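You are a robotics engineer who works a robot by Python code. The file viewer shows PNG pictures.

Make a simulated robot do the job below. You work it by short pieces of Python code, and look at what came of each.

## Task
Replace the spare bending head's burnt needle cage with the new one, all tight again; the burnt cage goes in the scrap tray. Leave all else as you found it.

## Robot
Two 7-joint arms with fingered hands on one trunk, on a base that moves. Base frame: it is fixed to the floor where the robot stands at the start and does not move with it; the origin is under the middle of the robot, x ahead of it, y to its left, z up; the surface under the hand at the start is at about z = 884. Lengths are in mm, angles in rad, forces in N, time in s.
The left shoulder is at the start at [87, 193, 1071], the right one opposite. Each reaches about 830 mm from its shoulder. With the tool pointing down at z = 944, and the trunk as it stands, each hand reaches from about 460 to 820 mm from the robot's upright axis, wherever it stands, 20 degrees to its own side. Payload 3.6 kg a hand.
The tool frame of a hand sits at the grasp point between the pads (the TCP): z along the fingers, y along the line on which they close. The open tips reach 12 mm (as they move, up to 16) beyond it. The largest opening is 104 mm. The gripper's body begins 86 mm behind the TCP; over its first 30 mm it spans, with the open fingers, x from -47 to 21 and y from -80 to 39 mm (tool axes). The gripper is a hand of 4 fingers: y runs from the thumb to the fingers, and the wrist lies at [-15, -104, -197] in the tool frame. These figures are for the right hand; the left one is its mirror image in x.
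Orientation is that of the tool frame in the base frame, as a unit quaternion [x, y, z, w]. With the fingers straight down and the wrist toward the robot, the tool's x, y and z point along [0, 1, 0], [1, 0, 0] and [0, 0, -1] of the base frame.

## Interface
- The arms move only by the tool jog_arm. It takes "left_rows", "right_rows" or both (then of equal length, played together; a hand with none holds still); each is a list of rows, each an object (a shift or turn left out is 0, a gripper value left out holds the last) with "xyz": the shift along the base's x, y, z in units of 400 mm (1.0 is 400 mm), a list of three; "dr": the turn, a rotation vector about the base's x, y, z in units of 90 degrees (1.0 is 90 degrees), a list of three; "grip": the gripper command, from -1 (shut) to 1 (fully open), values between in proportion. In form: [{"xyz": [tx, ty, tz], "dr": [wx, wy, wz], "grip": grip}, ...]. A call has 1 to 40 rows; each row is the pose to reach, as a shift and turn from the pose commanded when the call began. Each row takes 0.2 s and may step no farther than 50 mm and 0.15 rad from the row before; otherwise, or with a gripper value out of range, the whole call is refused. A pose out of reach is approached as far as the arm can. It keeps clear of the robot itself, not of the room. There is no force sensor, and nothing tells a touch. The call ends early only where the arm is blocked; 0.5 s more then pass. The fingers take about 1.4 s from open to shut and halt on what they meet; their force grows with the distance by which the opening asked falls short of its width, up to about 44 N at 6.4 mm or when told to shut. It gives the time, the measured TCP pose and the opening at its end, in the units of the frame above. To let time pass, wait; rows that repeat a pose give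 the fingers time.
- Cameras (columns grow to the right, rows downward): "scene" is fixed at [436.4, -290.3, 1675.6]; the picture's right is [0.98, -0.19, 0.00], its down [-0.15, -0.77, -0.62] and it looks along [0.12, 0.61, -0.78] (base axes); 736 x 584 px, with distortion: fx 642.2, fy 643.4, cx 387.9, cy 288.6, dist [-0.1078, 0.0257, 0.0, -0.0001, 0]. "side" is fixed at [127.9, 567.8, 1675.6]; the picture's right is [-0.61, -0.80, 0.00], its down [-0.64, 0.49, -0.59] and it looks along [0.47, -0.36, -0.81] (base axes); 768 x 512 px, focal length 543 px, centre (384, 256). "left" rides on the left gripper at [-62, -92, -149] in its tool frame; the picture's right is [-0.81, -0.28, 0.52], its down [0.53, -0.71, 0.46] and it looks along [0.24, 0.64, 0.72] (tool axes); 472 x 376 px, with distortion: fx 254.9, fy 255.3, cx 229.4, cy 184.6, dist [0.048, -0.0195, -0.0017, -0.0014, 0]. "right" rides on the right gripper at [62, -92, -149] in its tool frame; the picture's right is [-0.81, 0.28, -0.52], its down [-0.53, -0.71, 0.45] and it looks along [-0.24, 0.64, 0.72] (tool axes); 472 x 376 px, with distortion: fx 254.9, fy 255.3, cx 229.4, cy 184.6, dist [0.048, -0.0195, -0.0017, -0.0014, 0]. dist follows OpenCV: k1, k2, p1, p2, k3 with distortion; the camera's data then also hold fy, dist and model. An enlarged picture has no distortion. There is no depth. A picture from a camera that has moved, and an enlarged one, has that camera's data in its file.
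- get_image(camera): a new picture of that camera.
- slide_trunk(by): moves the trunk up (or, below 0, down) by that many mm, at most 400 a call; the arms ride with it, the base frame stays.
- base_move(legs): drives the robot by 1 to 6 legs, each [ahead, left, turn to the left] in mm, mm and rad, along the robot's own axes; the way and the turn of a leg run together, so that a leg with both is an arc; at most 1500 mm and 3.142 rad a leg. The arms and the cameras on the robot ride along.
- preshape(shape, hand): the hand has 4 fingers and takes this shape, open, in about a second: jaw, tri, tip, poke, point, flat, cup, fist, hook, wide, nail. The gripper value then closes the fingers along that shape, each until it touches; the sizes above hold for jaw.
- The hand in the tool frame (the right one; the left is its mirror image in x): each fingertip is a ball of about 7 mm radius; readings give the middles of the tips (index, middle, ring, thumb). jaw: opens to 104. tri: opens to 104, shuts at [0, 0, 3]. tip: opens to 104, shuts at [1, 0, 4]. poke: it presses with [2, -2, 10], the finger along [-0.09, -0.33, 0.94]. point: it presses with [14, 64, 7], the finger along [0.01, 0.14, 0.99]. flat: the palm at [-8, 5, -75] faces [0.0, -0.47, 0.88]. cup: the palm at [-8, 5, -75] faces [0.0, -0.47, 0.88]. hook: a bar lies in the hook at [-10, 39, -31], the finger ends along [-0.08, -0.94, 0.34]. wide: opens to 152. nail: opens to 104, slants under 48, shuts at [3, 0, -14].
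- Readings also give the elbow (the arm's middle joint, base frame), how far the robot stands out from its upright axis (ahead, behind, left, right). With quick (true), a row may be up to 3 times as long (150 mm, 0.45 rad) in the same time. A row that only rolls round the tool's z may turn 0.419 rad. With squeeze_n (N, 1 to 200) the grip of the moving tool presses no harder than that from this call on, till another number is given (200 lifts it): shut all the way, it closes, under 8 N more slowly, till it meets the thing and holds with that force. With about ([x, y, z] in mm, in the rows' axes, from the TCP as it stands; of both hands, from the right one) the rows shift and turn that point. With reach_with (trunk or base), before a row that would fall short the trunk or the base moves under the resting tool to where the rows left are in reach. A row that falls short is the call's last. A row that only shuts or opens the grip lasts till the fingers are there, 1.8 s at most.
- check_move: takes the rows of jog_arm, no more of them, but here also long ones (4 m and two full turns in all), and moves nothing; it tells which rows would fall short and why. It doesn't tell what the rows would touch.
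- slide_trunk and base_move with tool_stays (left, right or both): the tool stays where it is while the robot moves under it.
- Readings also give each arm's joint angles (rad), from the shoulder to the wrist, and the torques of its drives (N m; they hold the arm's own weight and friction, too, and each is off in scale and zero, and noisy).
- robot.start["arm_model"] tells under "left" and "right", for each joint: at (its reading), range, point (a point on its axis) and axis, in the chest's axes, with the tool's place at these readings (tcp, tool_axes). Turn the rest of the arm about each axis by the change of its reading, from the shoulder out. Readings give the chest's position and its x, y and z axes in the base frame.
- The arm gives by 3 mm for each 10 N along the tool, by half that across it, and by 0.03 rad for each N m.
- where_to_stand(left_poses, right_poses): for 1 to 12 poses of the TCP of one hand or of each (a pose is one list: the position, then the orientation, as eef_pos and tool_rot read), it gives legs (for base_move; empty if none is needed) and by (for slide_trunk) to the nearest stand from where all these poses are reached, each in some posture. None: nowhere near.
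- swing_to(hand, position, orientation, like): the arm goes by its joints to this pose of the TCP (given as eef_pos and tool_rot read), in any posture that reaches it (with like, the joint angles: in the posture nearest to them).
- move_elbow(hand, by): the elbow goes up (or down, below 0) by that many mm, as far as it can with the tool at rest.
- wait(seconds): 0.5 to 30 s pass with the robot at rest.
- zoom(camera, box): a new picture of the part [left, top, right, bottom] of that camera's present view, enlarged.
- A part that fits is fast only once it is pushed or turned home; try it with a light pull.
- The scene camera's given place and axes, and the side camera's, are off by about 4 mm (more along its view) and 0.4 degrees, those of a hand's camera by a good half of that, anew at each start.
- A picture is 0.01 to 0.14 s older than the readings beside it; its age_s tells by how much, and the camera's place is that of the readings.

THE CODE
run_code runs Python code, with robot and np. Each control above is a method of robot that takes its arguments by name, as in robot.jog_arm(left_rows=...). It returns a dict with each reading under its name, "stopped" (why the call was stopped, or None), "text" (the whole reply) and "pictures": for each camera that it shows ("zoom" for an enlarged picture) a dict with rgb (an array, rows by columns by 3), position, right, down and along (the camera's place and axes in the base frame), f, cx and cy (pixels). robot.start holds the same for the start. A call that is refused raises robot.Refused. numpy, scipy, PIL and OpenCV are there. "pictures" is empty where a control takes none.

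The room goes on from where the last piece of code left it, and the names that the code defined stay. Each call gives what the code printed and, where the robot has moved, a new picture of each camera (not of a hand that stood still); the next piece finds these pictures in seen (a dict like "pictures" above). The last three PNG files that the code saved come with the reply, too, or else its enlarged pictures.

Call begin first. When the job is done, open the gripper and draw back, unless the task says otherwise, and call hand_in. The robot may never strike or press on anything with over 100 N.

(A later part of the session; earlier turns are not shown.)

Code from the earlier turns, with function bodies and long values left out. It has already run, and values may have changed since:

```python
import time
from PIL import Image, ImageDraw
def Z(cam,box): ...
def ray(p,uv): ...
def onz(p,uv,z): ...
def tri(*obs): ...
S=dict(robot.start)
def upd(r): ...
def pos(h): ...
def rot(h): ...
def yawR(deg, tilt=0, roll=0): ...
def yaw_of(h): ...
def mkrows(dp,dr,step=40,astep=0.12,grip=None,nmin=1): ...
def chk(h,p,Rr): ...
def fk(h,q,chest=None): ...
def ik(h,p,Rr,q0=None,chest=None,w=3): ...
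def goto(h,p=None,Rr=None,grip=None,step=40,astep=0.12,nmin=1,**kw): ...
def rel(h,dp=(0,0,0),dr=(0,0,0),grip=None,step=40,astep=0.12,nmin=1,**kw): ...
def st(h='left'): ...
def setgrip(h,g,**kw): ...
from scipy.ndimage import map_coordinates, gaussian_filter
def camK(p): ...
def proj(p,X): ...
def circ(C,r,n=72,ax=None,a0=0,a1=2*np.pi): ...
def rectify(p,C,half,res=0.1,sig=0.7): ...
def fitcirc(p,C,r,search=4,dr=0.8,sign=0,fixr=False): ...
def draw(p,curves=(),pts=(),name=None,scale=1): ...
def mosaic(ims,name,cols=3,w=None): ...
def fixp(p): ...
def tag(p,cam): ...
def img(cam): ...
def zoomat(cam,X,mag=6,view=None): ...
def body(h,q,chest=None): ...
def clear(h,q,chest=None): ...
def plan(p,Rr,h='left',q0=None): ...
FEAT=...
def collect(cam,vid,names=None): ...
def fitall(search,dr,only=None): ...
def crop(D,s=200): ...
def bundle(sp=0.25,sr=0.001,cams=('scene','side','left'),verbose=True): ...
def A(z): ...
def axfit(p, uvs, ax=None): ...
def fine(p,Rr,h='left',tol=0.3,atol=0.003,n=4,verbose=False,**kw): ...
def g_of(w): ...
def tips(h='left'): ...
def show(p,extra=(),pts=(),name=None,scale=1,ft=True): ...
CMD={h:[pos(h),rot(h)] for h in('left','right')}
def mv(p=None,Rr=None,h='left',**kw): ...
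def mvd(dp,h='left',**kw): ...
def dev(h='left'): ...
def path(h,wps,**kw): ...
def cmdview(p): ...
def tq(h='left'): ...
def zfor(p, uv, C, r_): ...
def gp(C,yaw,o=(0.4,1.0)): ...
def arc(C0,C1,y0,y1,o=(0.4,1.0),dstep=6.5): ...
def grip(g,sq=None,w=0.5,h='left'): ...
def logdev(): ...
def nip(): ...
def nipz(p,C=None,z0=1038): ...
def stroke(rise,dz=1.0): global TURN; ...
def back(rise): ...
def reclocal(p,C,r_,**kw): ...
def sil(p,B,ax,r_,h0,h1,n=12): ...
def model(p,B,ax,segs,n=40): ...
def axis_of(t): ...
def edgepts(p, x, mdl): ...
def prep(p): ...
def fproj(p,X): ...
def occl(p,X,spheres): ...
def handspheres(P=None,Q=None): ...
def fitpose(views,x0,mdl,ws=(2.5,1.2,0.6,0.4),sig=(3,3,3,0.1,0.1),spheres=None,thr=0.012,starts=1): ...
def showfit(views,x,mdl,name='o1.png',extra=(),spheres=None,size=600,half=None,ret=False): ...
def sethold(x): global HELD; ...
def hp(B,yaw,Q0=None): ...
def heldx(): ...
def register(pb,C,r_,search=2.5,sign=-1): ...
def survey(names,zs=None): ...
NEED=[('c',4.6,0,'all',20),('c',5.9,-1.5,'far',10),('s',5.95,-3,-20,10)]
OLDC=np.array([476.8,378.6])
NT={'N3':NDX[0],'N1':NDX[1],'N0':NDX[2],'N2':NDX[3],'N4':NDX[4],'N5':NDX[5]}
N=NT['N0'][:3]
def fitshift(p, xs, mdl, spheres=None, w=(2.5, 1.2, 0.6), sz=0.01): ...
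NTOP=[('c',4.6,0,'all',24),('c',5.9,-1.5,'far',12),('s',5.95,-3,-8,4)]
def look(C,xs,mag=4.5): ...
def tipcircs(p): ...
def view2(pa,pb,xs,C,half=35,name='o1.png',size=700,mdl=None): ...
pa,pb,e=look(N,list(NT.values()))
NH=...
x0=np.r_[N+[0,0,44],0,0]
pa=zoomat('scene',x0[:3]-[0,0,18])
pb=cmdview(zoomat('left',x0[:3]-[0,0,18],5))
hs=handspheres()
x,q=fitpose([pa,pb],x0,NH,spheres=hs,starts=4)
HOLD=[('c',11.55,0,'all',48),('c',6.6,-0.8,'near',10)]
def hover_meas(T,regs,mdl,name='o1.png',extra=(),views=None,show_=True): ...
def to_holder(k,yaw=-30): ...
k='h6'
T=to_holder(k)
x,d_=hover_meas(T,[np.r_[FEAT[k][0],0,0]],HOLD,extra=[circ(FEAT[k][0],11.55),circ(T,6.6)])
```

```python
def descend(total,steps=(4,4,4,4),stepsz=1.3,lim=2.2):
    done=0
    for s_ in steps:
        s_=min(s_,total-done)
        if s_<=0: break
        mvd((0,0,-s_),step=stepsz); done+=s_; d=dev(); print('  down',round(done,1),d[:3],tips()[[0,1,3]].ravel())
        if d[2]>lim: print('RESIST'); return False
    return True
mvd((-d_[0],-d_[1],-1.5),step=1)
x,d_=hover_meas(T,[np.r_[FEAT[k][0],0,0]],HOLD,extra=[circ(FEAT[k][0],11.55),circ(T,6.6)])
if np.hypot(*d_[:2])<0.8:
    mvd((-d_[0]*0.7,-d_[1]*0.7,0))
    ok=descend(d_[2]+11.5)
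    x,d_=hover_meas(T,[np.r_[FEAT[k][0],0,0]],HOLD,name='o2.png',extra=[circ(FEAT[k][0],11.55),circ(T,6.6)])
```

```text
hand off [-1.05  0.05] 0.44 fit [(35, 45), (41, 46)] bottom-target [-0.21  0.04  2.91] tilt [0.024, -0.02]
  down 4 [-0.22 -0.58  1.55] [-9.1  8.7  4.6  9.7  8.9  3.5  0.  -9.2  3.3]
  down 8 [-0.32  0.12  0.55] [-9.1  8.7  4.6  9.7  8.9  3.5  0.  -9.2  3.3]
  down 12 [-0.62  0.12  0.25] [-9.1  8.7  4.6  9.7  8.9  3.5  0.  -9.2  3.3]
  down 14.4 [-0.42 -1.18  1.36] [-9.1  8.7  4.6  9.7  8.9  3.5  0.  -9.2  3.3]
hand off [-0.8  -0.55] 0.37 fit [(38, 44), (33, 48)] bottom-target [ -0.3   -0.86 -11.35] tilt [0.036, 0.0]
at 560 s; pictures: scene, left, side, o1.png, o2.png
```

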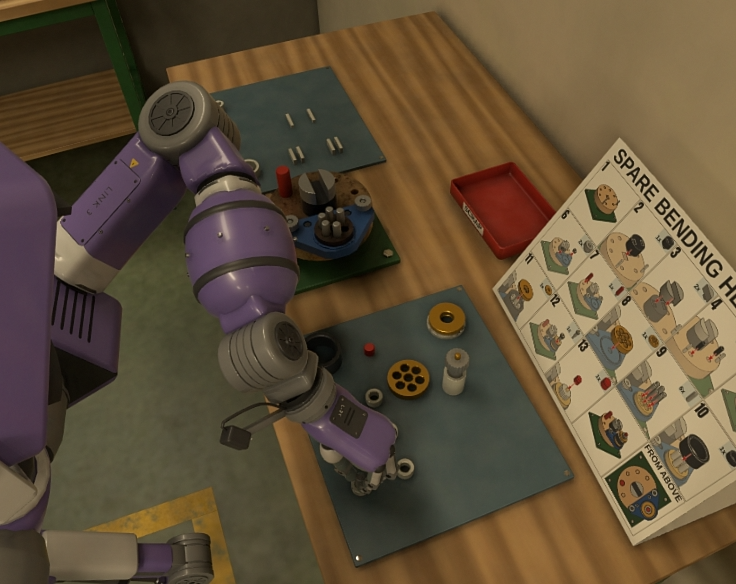

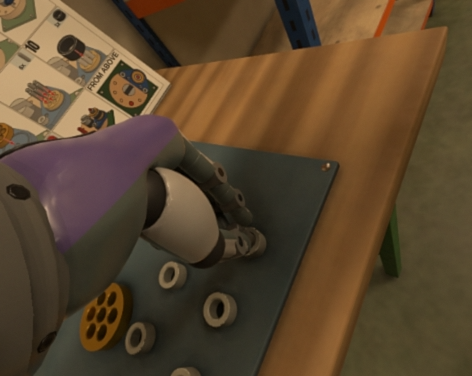

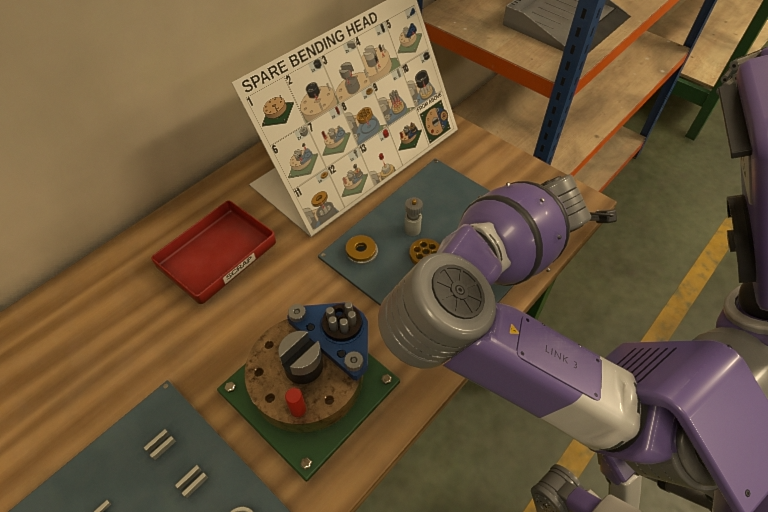

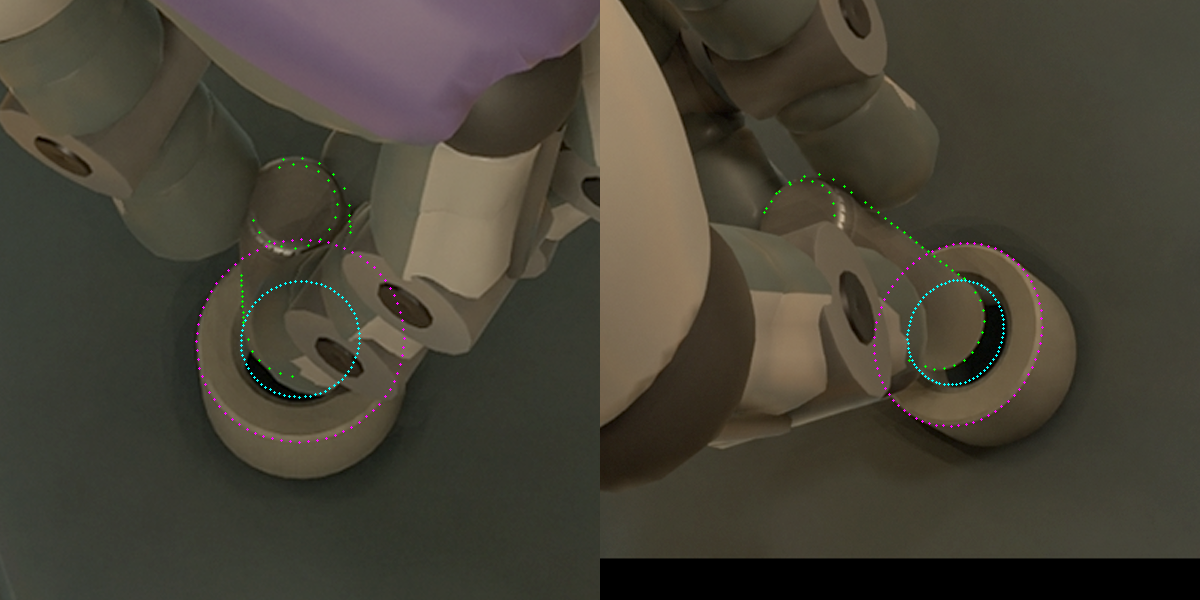

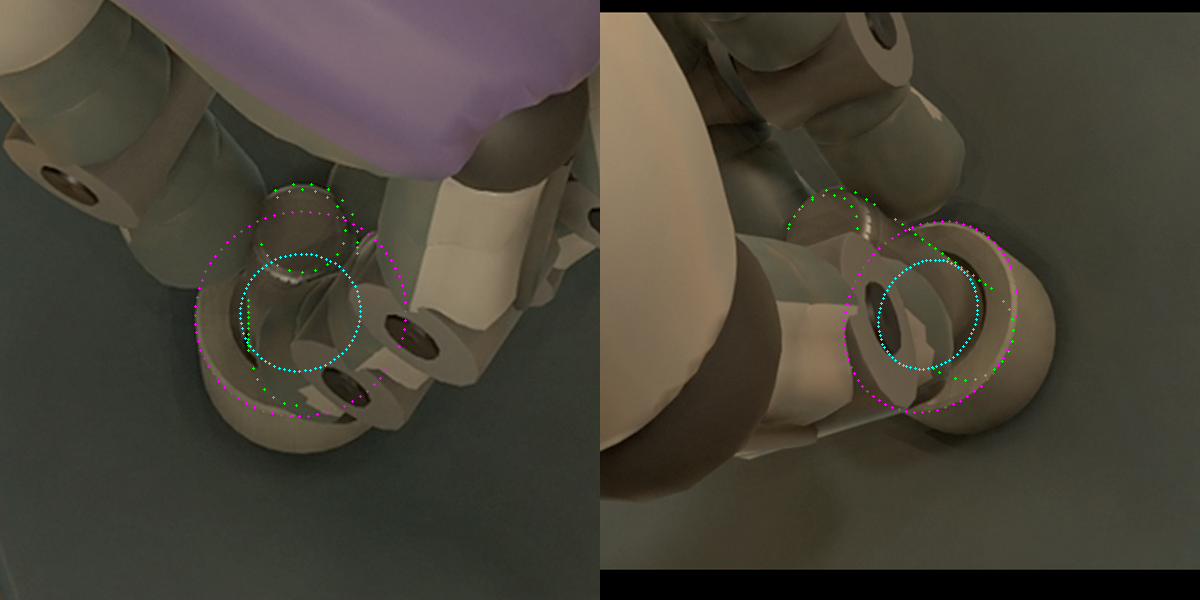

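```python
grip(g_of(22))
mvd((0,0,20),step=4); mvd((0,0,25),step=12)
pa=zoomat('scene',T+[0,0,12]); draw(pa,[circ(T+[0,0,24],4.6)],name='o1.png')
del NT['N0']
def tipclear(N,others,yaw,op=16,o=(0.4,1.0)):
    Q=yawR(yaw); m=99
    for y_f,y_t in((op,-op),(9,-10.5)):
        balls=[((-8.5,y_f),7.6),((9,y_f),7.6),((0,y_t),8.3),((0,y_t-3),8.3),((-8.5,y_f+2.5),7.6),((9,y_f+2.5),7.6)]
        for (bx,by),r_ in balls:
            c=N[:2]+Q.apply([bx-o[0],by-o[1],0])[:2]
            for X in others: m=min(m,np.linalg.norm(c-X[:2])-6-r_)
    return round(m,1)
rem=dict(NT)
for k in('N1','N3','N2','N4','N5'):
    N=rem.pop(k); print(k,[(y,float(tipclear(N,list(rem.values()),y))) for y in range(-50,91,10)])
```

```text
grip 21.5 [ -9.   18.    4.1   8.8  17.6   3.9  -0.4 -19.7   3.3] dev [-1.22 -0.28  1.06 -2.2   7.88 -4.47]
N1 [(-50, -6.9), (-40, -9.4), (-30, -11.8), (-20, -13.1), (-10, -10.7), (0, -8.2), (10, -6.7), (20, -5.4), (30, -2.8), (40, -2.4), (50, -3.2), (60, -5.7), (70, -6.7), (80, -5.6), (90, -6.9)]
N3 [(-50, -2.9), (-40, -0.8), (-30, 1.2), (-20, -0.2), (-10, -2.2), (0, -4.2), (10, -6.5), (20, -9.0), (30, -11.5), (40, -13.4), (50, -11.0), (60, -8.4), (70, -6.3), (80, -5.2), (90, -2.7)]
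N2 [(-50, -6.5), (-40, -9.0), (-30, -11.5), (-20, -13.4), (-10, -11.1), (0, -8.5), (10, -6.0), (20, -3.7), (30, -1.7), (40, 0.3), (50, 1.5), (60, -0.5), (70, -2.5), (80, -4.5), (90, -6.5)]
N4 [(-50, -6.0), (-40, -3.6), (-30, -1.6), (-20, 0.4), (-10, 1.6), (0, -0.4), (10, -2.4), (20, -4.4), (30, -6.4), (40, -8.1), (50, -9.6), (60, -10.9), (70, -12.5), (80, -10.7), (90, -7.9)]
N5 [(-50, 99.0), (-40, 99.0), (-30, 99.0), (-20, 99.0), (-10, 99.0), (0, 99.0), (10, 99.0), (20, 99.0), (30, 99.0), (40, 99.0), (50, 99.0), (60, 99.0), (70, 99.0), (80, 99.0), (90, 99.0)]
at 564 s; pictures: scene, left, side, o1.png
```

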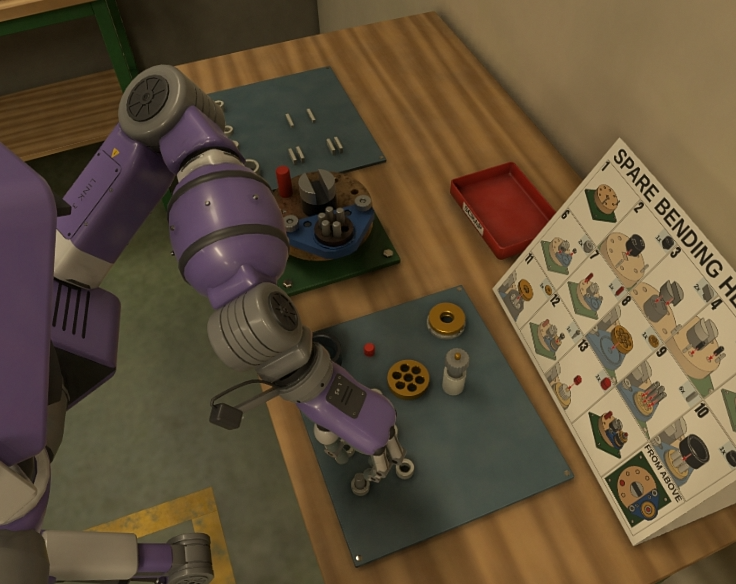

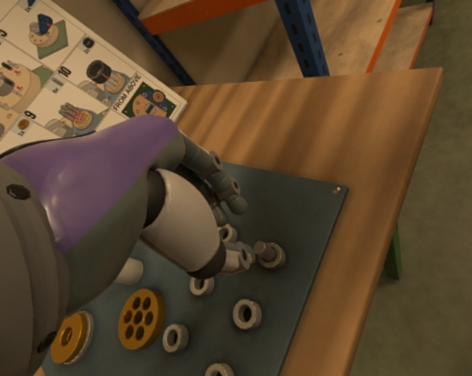

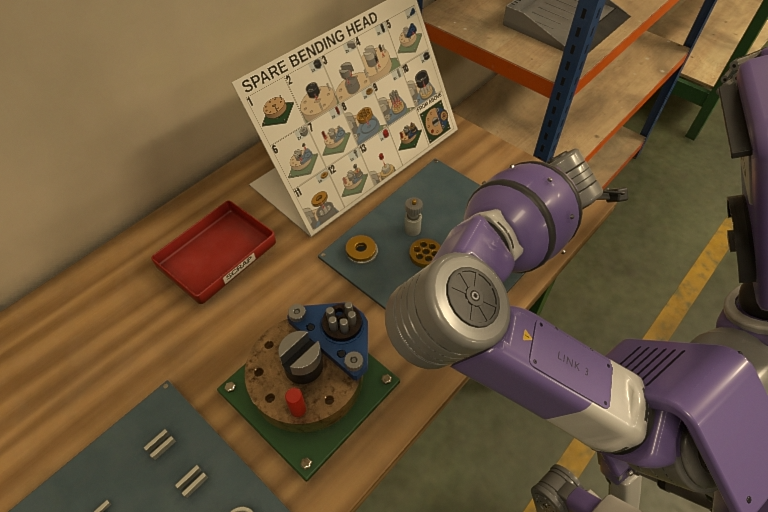

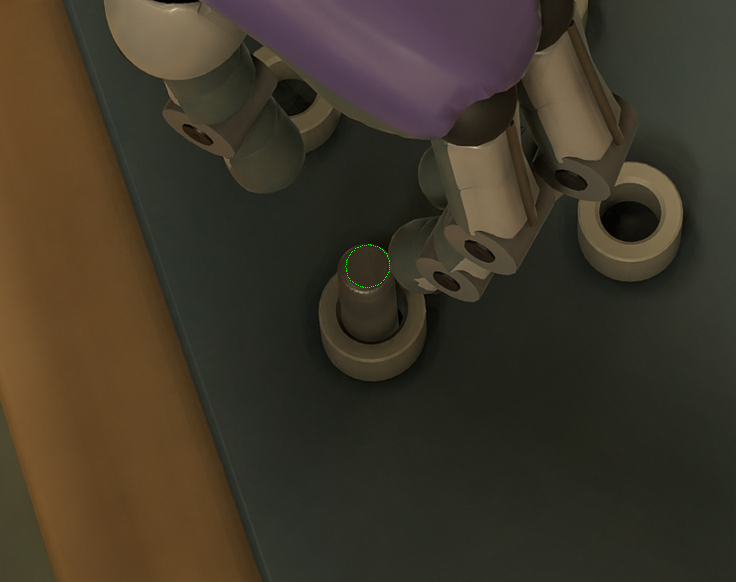

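```python
def fitshift2(p,items,spheres=None,rad=3):
    prep(p)
    Xs,Ts=zip(*[edgepts(p,np.array(x,float),m) for x,m in items]); X=np.vstack(Xs);T=np.vstack(Ts)
    u,sc_=fproj(p,X); H,W=p['rgb'].shape[:2]
    ok=~occl(p,X,spheres)&(u[:,0]>8)&(u[:,0]<W-8)&(u[:,1]>8)&(u[:,1]<H-8); X=X[ok];T=T[ok]
    im=p['_im'].mean(-1); gy,gx=np.gradient(im)
    u,sc_=fproj(p,X);u2,_=fproj(p,X+0.1*T);t=u2-u;t/=np.linalg.norm(t,axis=1)[:,None];n=np.c_[-t[:,1],t[:,0]]
    def score(sh):
        uu,_=fproj(p,X+sh); c=[uu[:,1],uu[:,0]]
        return np.sqrt(np.abs(map_coordinates(gx,c,order=1)*n[:,0]+map_coordinates(gy,c,order=1)*n[:,1])).mean()
    c=np.zeros(3)
    for rd,stp in((rad,0.2),(0.3,0.05)):
        g=np.arange(-rd,rd+1e-6,stp); cand=[(score(c+[a,b,0]),a,b) for a in g for b in g]; m=max(cand); c=c+[m[1],m[2],0]
    return c,m[0],len(X)
_hs=handspheres
def handspheres(P=None,Q=None):
    if P is None: P,Q=CMD['left']
    out=_hs(P,Q); t=tips()[3]
    # thumb's thick root, as seen from the hand camera
    for c,r_ in(((0,t[1]-22,-45),12.5),((0,t[1]*0.7-24,-58),15.5),((0,t[1]*0.4-27,-72),16)): out.append((P+Q.apply(c),r_))
    return out
CAGEM=[('c',29,0,'all',60)]
def look(C,items,mag=4):
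    upd(robot.wait(seconds=0.5))
    pa=zoomat('scene',C); pb=cmdview(zoomat('left',C,mag)); hs=handspheres()
    sh,s_,n=fitshift2(pb,items,hs); print('hand off its command by',-sh[:2],round(s_,3),n,'dev',dev()[:3])
    pb['position']=pb['position']-sh; pb['pose_left']=(pb['pose_left'][0]-sh,pb['pose_left'][1]); pa['pose_left']=pb['pose_left']
    return pa,pb,-sh
def remeasure(views):
    for k in NT:
        x,q=fitpose(views,NT[k],NEED,ws=(1.5,0.8,0.4),sig=(1,1,0.2,0.02,0.02)); print(k,x[:3]-NT[k][:3],q); NT[k]=x
def approach(N,yaw,items,g,o=(0.4,0.5),zg=-0.3,travel=True):
    grip(g,6,w=0)
    if travel:
        z=1065
        path('left',[(np.r_[CMD['left'][0][:2],max(z,CMD['left'][0][2])],None,25),gp(np.r_[N[:2],z],yaw,o)+(25,)])
    path('left',[gp(N+[0,0,45],yaw,o)+(15,),gp(N+[0,0,22],yaw,o)+(6,)]); mv(*gp(N+[0,0,15],yaw,o),step=2)
    pa,pb,e=look(N,items)
    assert np.linalg.norm(e)<2.9
    mv(*gp(N+[0,0,8]-e,yaw,o),step=2)
    pa,pb,e=look(N,items)
    assert np.linalg.norm(e)<2.9
    mv(*gp(N+[0,0,zg]-e,yaw,o),step=1.5); print('tips',tips()[[0,1,3]].ravel())
    pa,pb,e2=look(N,items)
    return pa,pb,e2-e
def items_head(cagec): return [(x,NTOP) for x in NT.values()]+[(np.r_[cagec,983,0,0],CAGEM)]
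mv((470,150,1065),yawR(0),step=25)
remeasure([zoomat('side',A(995)),zoomat('scene',A(995))])
N=NT['N1'][:3].copy()
pa,pb,e=approach(N,40,items_head(OLDC),-0.74); print(e)
view2(pa,pb,list(NT.values()),N)
```

```text
N3 [0.05 0.03 0.02] [(42, 50), (41, 50)]
N1 [0.06 0.06 0.02] [(39, 50), (46, 50)]
N2 [ 0.18  0.03 -0.05] [(45, 50), (46, 50)]
N4 [0.12 0.03 0.04] [(38, 50), (41, 50)]
N5 [0.09 0.07 0.01] [(39, 50), (40, 50)]
grip 13.8 [-8.  11.9  3.3  8.7 11.   1.7 -0.6 -8.5  1.3] dev [-0.8  -0.6  -0.1  -7.07 -1.41 -8.49]
hand off its command by [-1.85  0.6 ] 0.337 136 dev [-1.24  0.45  1.21]
hand off its command by [-1.1  0.9] 0.34 121 dev [ 0.11 -1.25  0.81]
tips [ -9.7  13.9   5.6   9.1  14.2   3.8  -0.3 -14.    3.2]
hand off its command by [-0.85  0.2 ] 0.328 111 dev [ 0.06 -0.55 -0.29]
[ 0.25 -0.7   0.  ]
at 577 s; pictures: scene, left, side, o1.png
```

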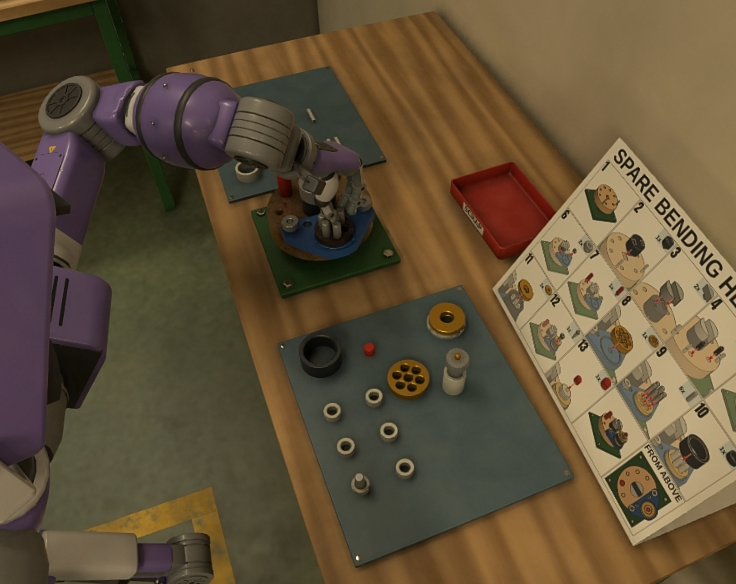

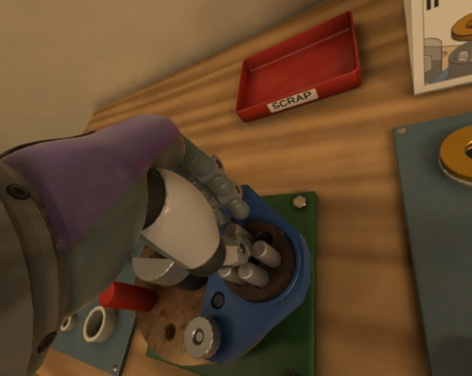

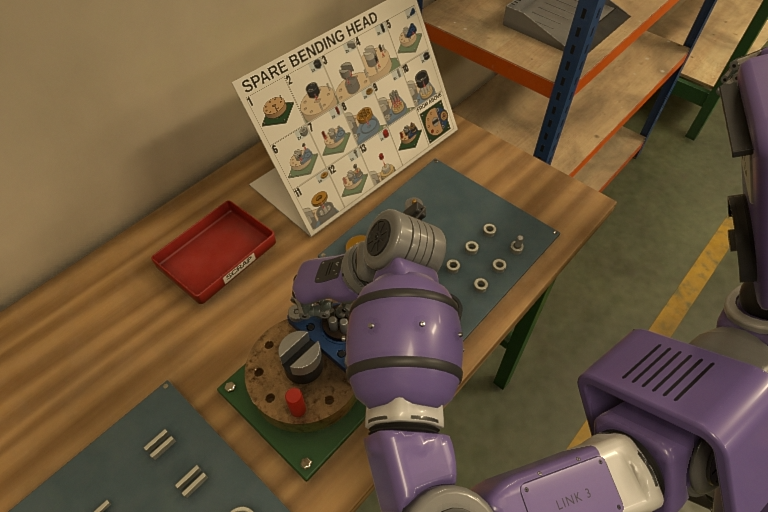

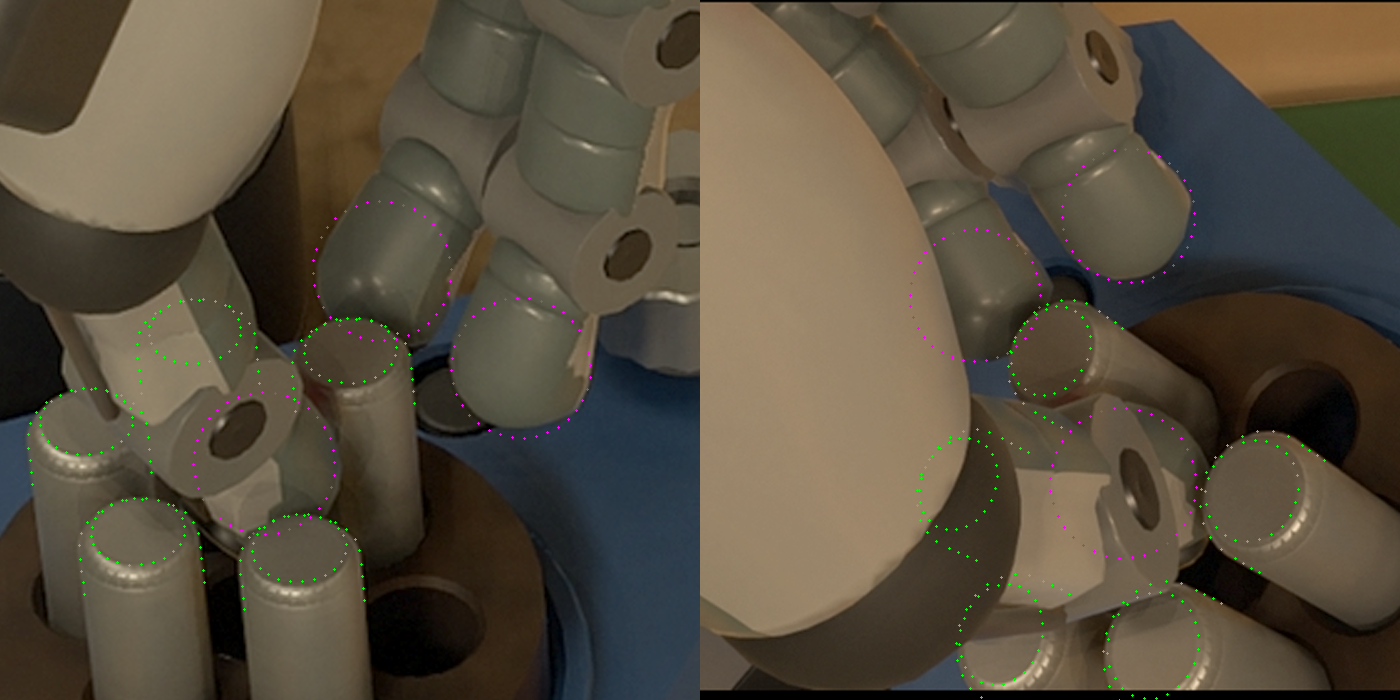

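```python
def take(N,e,name='o1.png',up=44):
    if np.hypot(*e[:2])>0.3: mvd((-e[0]*0.8,-e[1]*0.8,0))
    grip(-1,6,w=1.0)
    mvd((0,0,14),step=2); print(dev()[:3],tips()[[0,1,3]].ravel())
    mvd((0,0,up-14),step=5); upd(robot.wait(seconds=0.5))
    P,Q=CMD['left']; x0=np.r_[P+Q.apply([0,0.3,-0.2]),0,0]
    pa=zoomat('scene',x0[:3]-[0,0,18]); pb=cmdview(zoomat('left',x0[:3]-[0,0,18],5)); hs=handspheres()
    x,q=fitpose([pa,pb],x0,NH,spheres=hs,starts=4,sig=(2,2,2,0.06,0.06)); print('in hand',q,x-x0,'w',S['left_width'])
    showfit([pa,pb],x,NH,spheres=hs,size=450,half=30,name=name); sethold(x)
    return x,q
def align(T,regs,mdl,extra,name='o2.png',n=3):
    for i in range(n):
        x,d_=hover_meas(T,regs,mdl,extra=extra,name=name)
        if np.hypot(*d_[:2])<0.45 and i>0: break
        if np.hypot(*d_[:2])>3.5: print('far off'); break
        if i<n-1: mvd((-d_[0],-d_[1],-max(0,min(1.5,d_[2]-2.5))),step=1)
    return x,d_
def holder_align(k,yaw):
    T=to_holder(k,yaw)
    x,d_=align(T,[np.r_[FEAT[k][0],0,0]],HOLD,[circ(FEAT[k][0],11.55),circ(T,6.6)])
    return T,x,d_
x,q=take(N,e); del NT['N1']
k='h5'; T,x,d_=holder_align(k,-25)
```

```text
grip 3.7 [-10.    7.6   4.1   8.7   9.9   3.9  -1.5  -9.8   3. ] dev [ 0.26 -1.01 -0.29 -4.35 -4.59 -2.76]
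[0.36 1.09 0.01] [-10.    7.6   4.1   8.7   9.9   3.9  -1.5  -9.8   3. ]
in hand [(50, 55), (30, 51)] [-1.83 -3.39  6.    0.02 -0.01] w 2.5
held at [-1.42 -3.28 -6.2 ] axis [-0.022, 0.013, -1.0]
left t 589.3 pos [515.9  28.2 935. ] yaw -24.9 zax [0.001, -0.028, -1.0] w 1.8 q [-0.43  2.52  1.14  2.06  1.31 -0.91  1.15]
[-0.36  0.05  1.19 -2.29  1.14  1.58]
hand off [-0.4 -0.1] 0.46 fit [(27, 46), (42, 47)] bottom-target [-0.61 -0.83  3.27] tilt [0.052, 0.025]
hand off [-0.8 -0.3] 0.45 fit [(26, 46), (44, 51)] bottom-target [-1.49 -0.45  1.87] tilt [0.122, 0.04]
hand off [-1.35 -0.1 ] 0.46 fit [(27, 44), (45, 49)] bottom-target [-1.31 -0.27  2.04] tilt [0.143, 0.047]
at 592 s; pictures: scene, left, side, o1.png, o2.png
```

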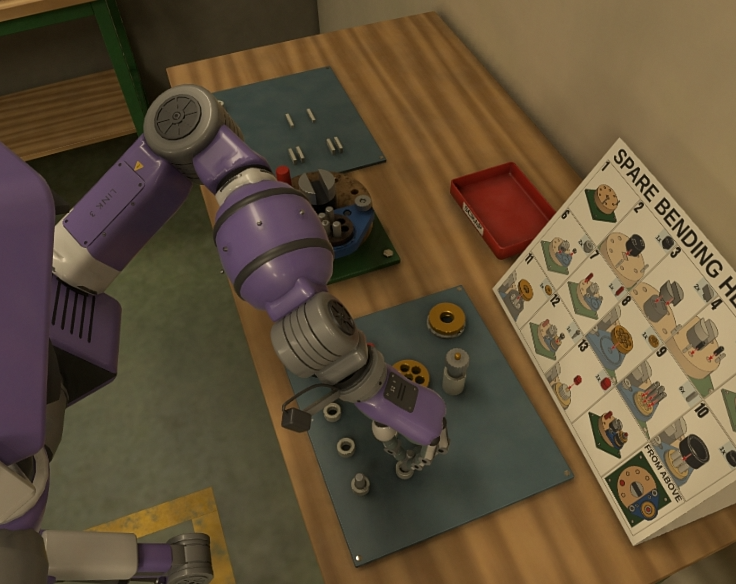

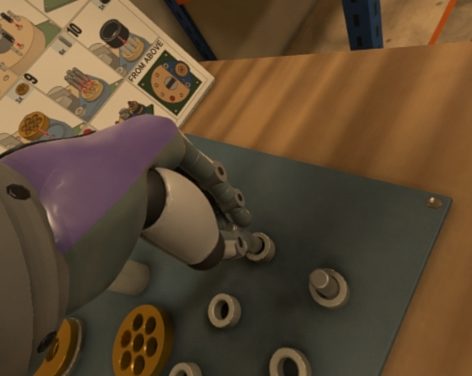

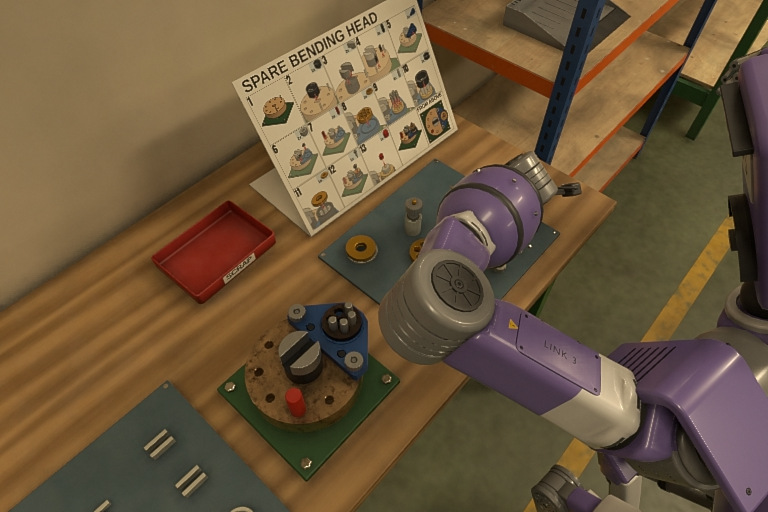

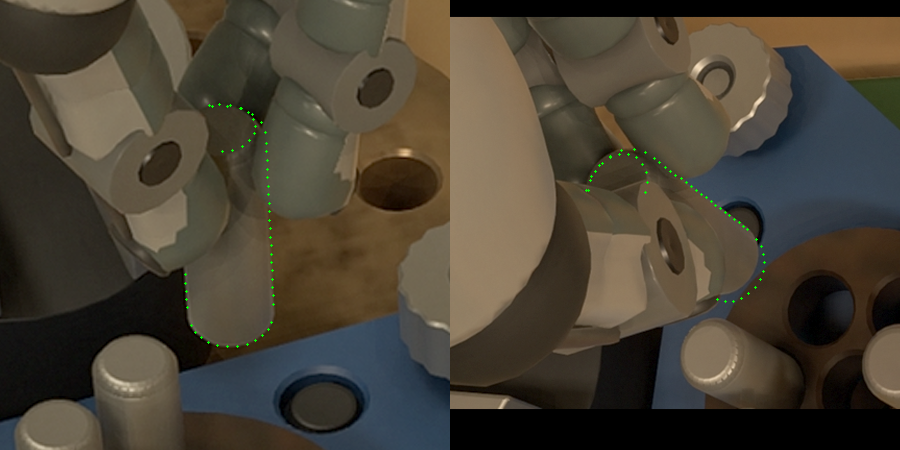

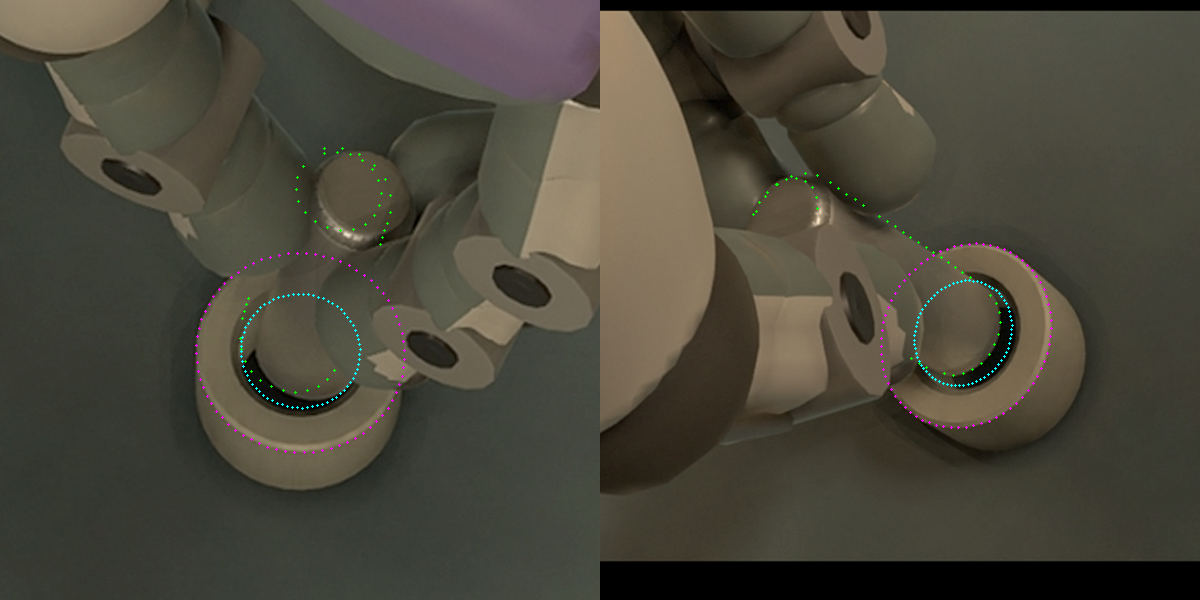

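```python
mvd((0,0,7),step=2); upd(robot.wait(seconds=0.5)); print(tips()[[0,1,3]].ravel(),S['left_width'])
P,Q=CMD['left']; x0=np.r_[P+Q.apply([0,0.3,-0.2]),0.14,0.03]; C=x0[:3]-[0,0,24]
pa=zoomat('scene',C); pb=cmdview(zoomat('left',C,4.5)); hs=handspheres()
hs2=hs+[(x0[:3]-axis_of(x0[3:])*h_,6.8) for h_ in np.arange(3,34,3)]
sh,s_,n=fitshift2(pb,[(np.r_[FEAT[k][0],0,0],HOLD)],hs2); pb['position']=pb['position']-sh; print(-sh,s_)
x,q=fitpose([pa,pb],np.r_[x0[:3]-sh,x0[3:]],NH,spheres=hs,starts=8,sig=(1,1,1,0.1,0.1)); print(x,q,x-x0,'bottom',x[:3]-36*axis_of(x[3:])-T)
showfit([pa,pb],x,NH,spheres=hs,size=700,half=32,extra=[circ(FEAT[k][0],11.55)])
```

```text
[-9.5  6.6  4.2  9.1  9.9  3.5 -1.2 -9.3  2.2] 3.7
[ 0.15 -0.   -0.  ] 0.48934555692545517
[520.11  30.36 940.85   0.16   0.05] [(29, 43), (29, 42)] [1.47 1.05 0.61 0.02 0.02] bottom [1.77 0.16 5.35]
at 594 s; pictures: scene, left, side, o1.png
```

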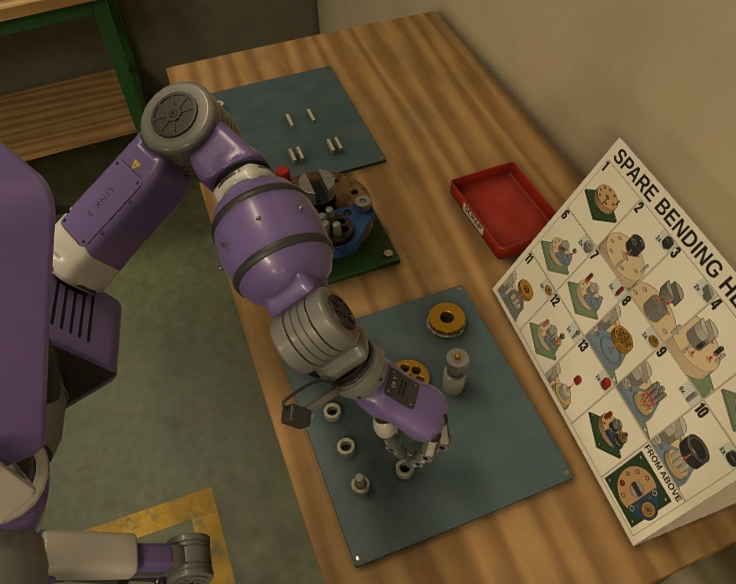

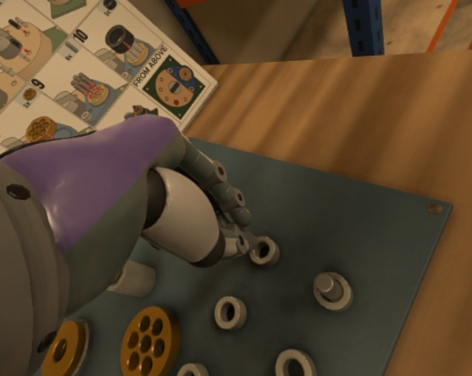

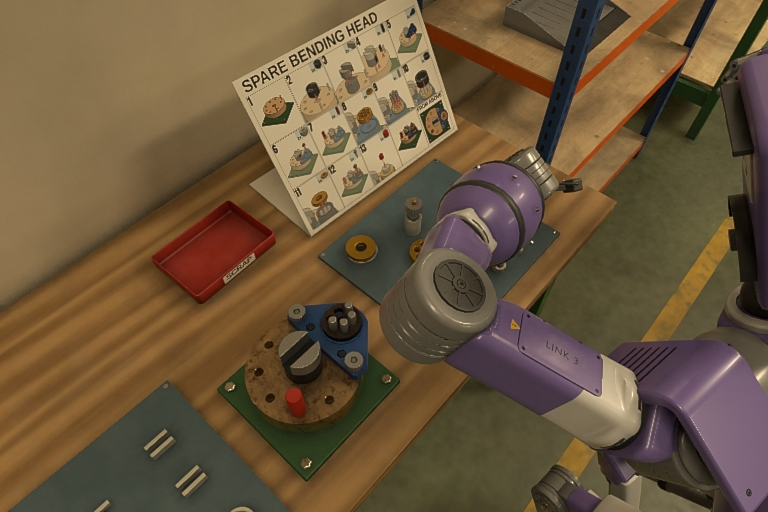

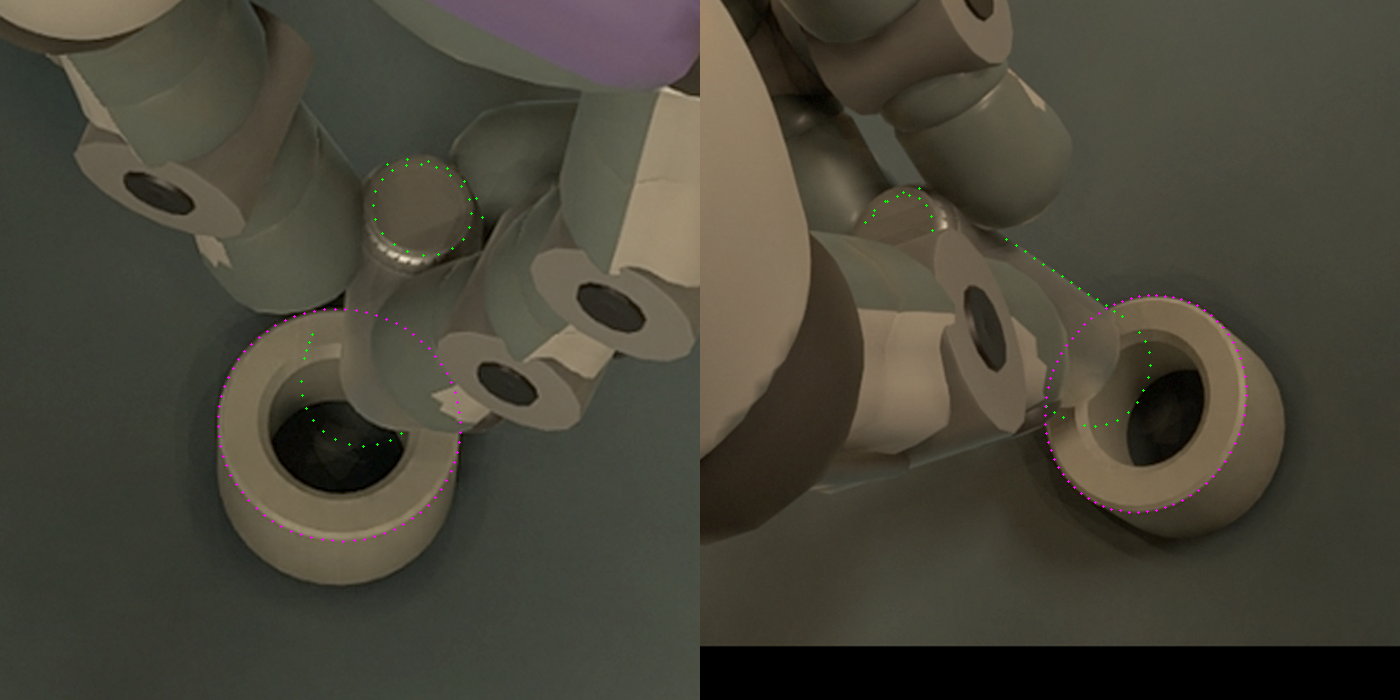

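```python
def fitmany(views,x0,mdl,spheres,sig,spread=(1,1,1.5,0.05,0.05),n=14,ws=(2.0,1.0,0.5)):
    rng=np.random.default_rng(1); res=[]
    for i in range(n):
        xs=np.array(x0,float)+(rng.normal(size=5)*spread if i else 0)
        x,q=fitpose(views,xs,mdl,spheres=spheres,sig=np.array(sig)*2,ws=ws)
        res.append((sum(a/max(b,1) for a,b in q)-0.01*np.sum(((x-x0)/sig)**2),x,q))
    res.sort(key=lambda r:-r[0]); return res
x0[3:]=0.02
t0=time.time()
res=fitmany([pa,pb],x0,NH,hs,(1,1,2,0.06,0.06)); print(time.time()-t0)
for r_ in res[:5]: print(round(r_[0],2),r_[1]-x0,r_[2])
x=res[0][1]; print('bottom',x[:3]-36*axis_of(x[3:])-T,x[3:])
showfit([pa,pb],x,NH,spheres=hs,size=700,half=32,extra=[circ(FEAT[k][0],11.55)])
```

```text
4.545928001403809
1.62 [ 1.32  0.55  1.53  0.01 -0.  ] [(29, 40), (38, 41)]
1.62 [ 1.34  0.57  1.48  0.01 -0.  ] [(29, 39), (37, 41)]
1.58 [ 1.19  0.5   1.53  0.01 -0.  ] [(28, 40), (36, 40)]
1.58 [ 1.31  0.56  1.52  0.01 -0.  ] [(28, 40), (37, 41)]
1.57 [1.38 0.63 1.52 0.02 0.  ] [(30, 40), (35, 41)]
bottom [6.03 0.77 5.81] [0.03 0.02]
at 594 s; pictures: o1.png
```

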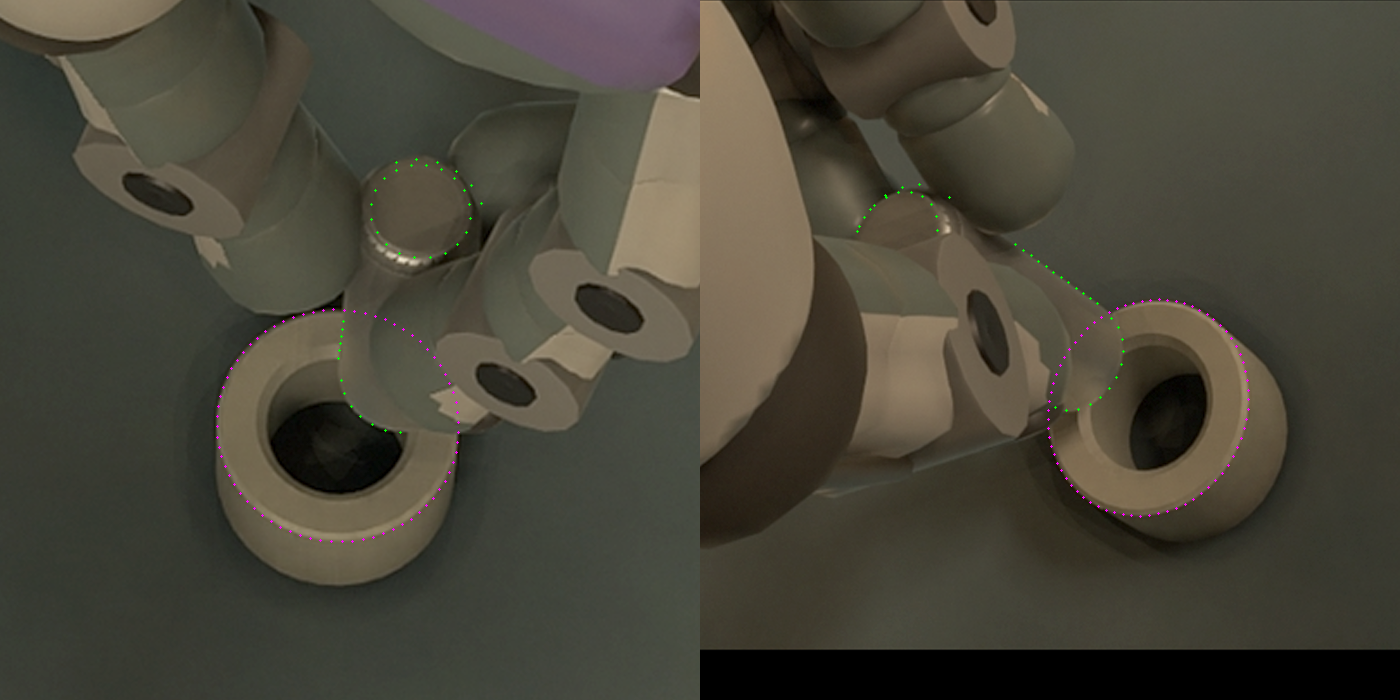

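```python
def hover_meas(T,regs,mdl,name='o1.png',extra=(),show_=True,third=False,n=8):
    upd(robot.wait(seconds=0.5))
    x0=heldx(); C=x0[:3]-[0,0,24]
    pa=zoomat('scene',C); pb=cmdview(zoomat('left',C,4.2)); hs=handspheres()
    ax=axis_of(x0[3:]); hs2=hs+[(x0[:3]-ax*h_,6.8) for h_ in np.arange(3,34,3)]
    items=regs if mdl is None else [(r_,mdl) for r_ in regs]
    sh,s_,_=fitshift2(pb,items,hs2); pb['position']=pb['position']-sh
    vs=[pa,pb]+([zoomat('side',C)] if third else [])
    hs=[(c-sh,r_) for c,r_ in hs]
    _,x,q=fitmany(vs,np.r_[x0[:3]-sh,x0[3:]],NH,hs,(1,1,1.2,0.05,0.05),spread=(.7,.7,1,.03,.03),n=n)[0]
    bot=x[:3]-36*axis_of(x[3:]); print('hand off',-sh[:2],round(s_,2),'fit',q,'bottom-target',bot-T,'tilt',np.round(x[3:],3).tolist(),'vs held',x[:3]+sh-x0[:3])
    if show_: showfit(vs,x,NH,spheres=hs,size=600,half=32,extra=extra,name=name)
    return x,bot-T
sethold(np.r_[x[:3]+sh,x[3:]])
mv(*hp(T+[0,0,41],-25),step=2,astep=0.02)
x,d_=align(T,[np.r_[FEAT[k][0],0,0]],HOLD,[circ(FEAT[k][0],11.55),circ(T,6.6)])
```

```text
held at [ 0.96  1.15 -1.74] axis [0.01, 0.036, -0.999]
hand off [-1.55  0.35] 0.45 fit [(29, 37), (35, 41)] bottom-target [-1.86  0.69  4.88] tilt [0.008, -0.002] vs held [-0.01  0.27 -0.12]
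hand off [-0.2 -0.4] 0.46 fit [(29, 44), (35, 43)] bottom-target [ 1.33 -1.31  2.76] tilt [0.026, 0.016] vs held [ 0.6   0.34 -0.75]
hand off [-0.5 -0.5] 0.46 fit [(34, 45), (37, 44)] bottom-target [-0.36 -0.42  2.58] tilt [0.025, 0.023] vs held [ 0.52  0.29 -0.68]
at 598 s; pictures: scene, left, side, o2.png
```

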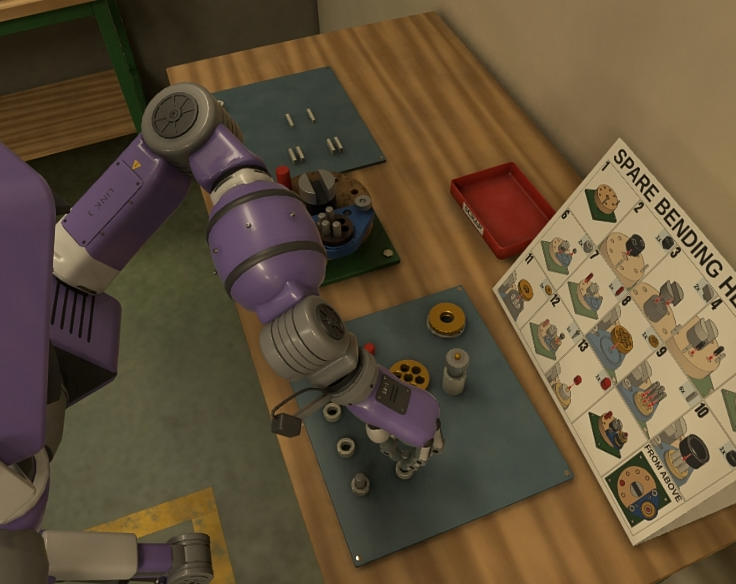

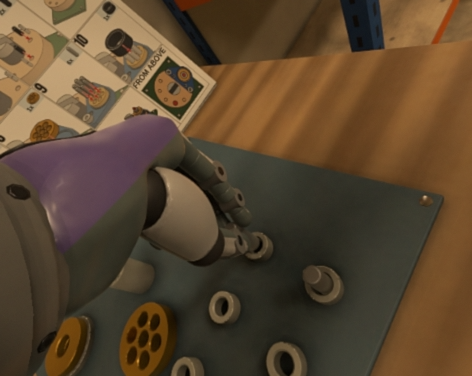

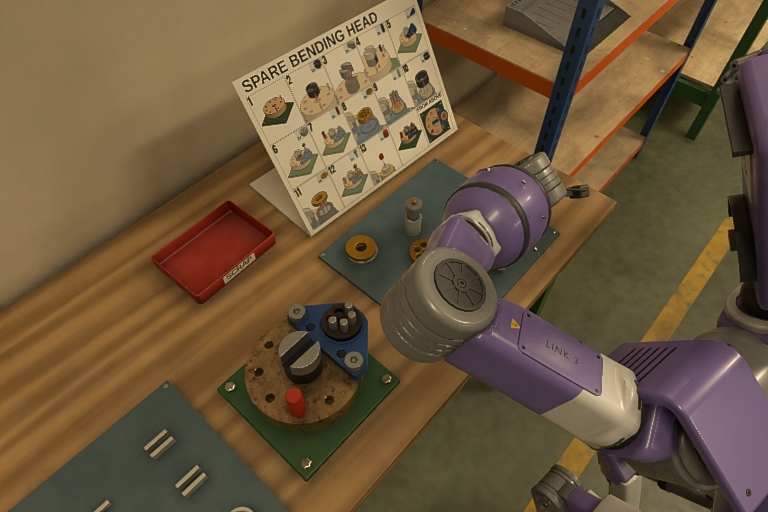

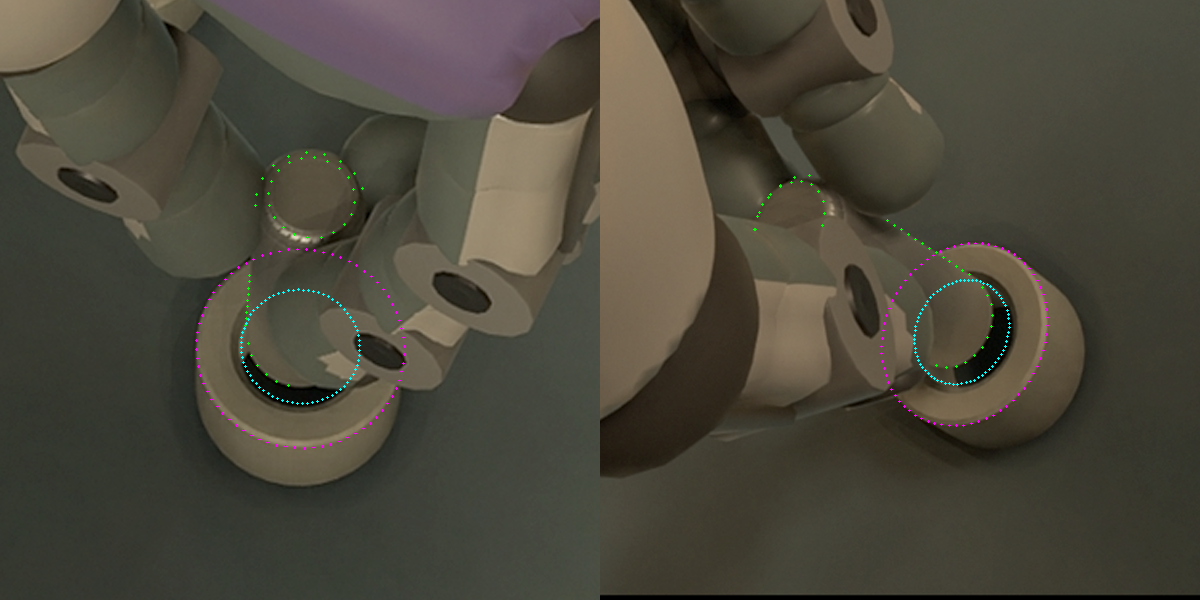

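```python
def put(T,d_,depth=11.5,gopen=g_of(22),name='o3.png'):
    ok=descend(d_[2]+depth)
    if not ok: return False
    grip(gopen)
    mvd((0,0,20),step=4); mvd((0,0,25),step=12)
    pa=zoomat('scene',T+[0,0,12]); im=draw(pa,[circ(T+[0,0,24],4.6)]); Image.fromarray(im[140:440,220:520]).save(name)
    return True
def align(T,regs,mdl,extra,name='o2.png',n=4,tol=0.55,**kw):
    for i in range(n):
        x,d_=hover_meas(T,regs,mdl,extra=extra,name=name,**kw)
        if np.hypot(*d_[:2])<tol and d_[2]<3.6: break
        if np.hypot(*d_[:2])>4: print('far off'); break
        if i<n-1: mvd((-0.7*d_[0],-0.7*d_[1],-max(0,min(3.5,d_[2]-2.7))),step=1)
    return x,d_
assert put(T,d_)
mv((470,150,1065),yawR(-10),step=25)
remeasure([zoomat('side',A(995)),zoomat('scene',A(995))])
N=NT['N3'][:3].copy()
pa,pb,e=approach(N,-30,items_head(OLDC),-0.70,o=(0.4,0.5)); print(e)
view2(pa,pb,list(NT.values()),N)
```

```text
down 4 [-0.72 -0.64  0.56] [ -9.5   6.6   4.2   8.9  11.1   3.6   0.6 -10.2   3. ]
  down 8 [-1.22  0.56  0.06] [ -9.5   6.6   4.2   7.8  10.1   4.5  -1.9 -10.6   2.8]
  down 12 [-0.42 -0.14 -0.24] [ -9.5   6.6   4.2   8.5  10.2   4.2  -1.9 -10.6   2.8]
  down 14.1 [ 0.18 -1.74 -0.16] [ -9.5   6.6   4.2   8.5  10.2   4.2  -1.9 -10.6   2.8]
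grip 20.6 [ -8.1  18.3   4.6   9.   18.2   3.5  -0.6 -18.2   2.8] dev [ 0.28 -1.64  0.24 -2.61 10.04  1.52]
N3 [ 0.01  0.13 -0.01] [(38, 50), (40, 50)]
N2 [0.09 0.03 0.04] [(44, 50), (39, 50)]
N4 [ 0.07  0.11 -0.01] [(38, 50), (29, 50)]
N5 [0.03 0.02 0.01] [(39, 50), (37, 50)]
grip 16.2 [ -7.9  13.9   3.7   9.1  13.6   2.9   0.4 -13.    1.9] dev [-1.2   1.2  -0.2  -2.82  0.25 -2.43]
hand off its command by [-0.35  0.7 ] 0.342 206 dev [-0.43  1.68  0.45]
hand off its command by [-0.45  0.2 ] 0.338 202 dev [ 0.32 -0.42  0.95]
tips [ -7.8  14.7   3.7   8.8  15.    2.4  -0.2 -16.    3.1]
hand off its command by [-0.8 -0. ] 0.344 204 dev [-1.68  0.18  0.75]
[-0.35 -0.2   0.  ]
at 619 s; pictures: scene, left, side, o3.png, o1.png
```

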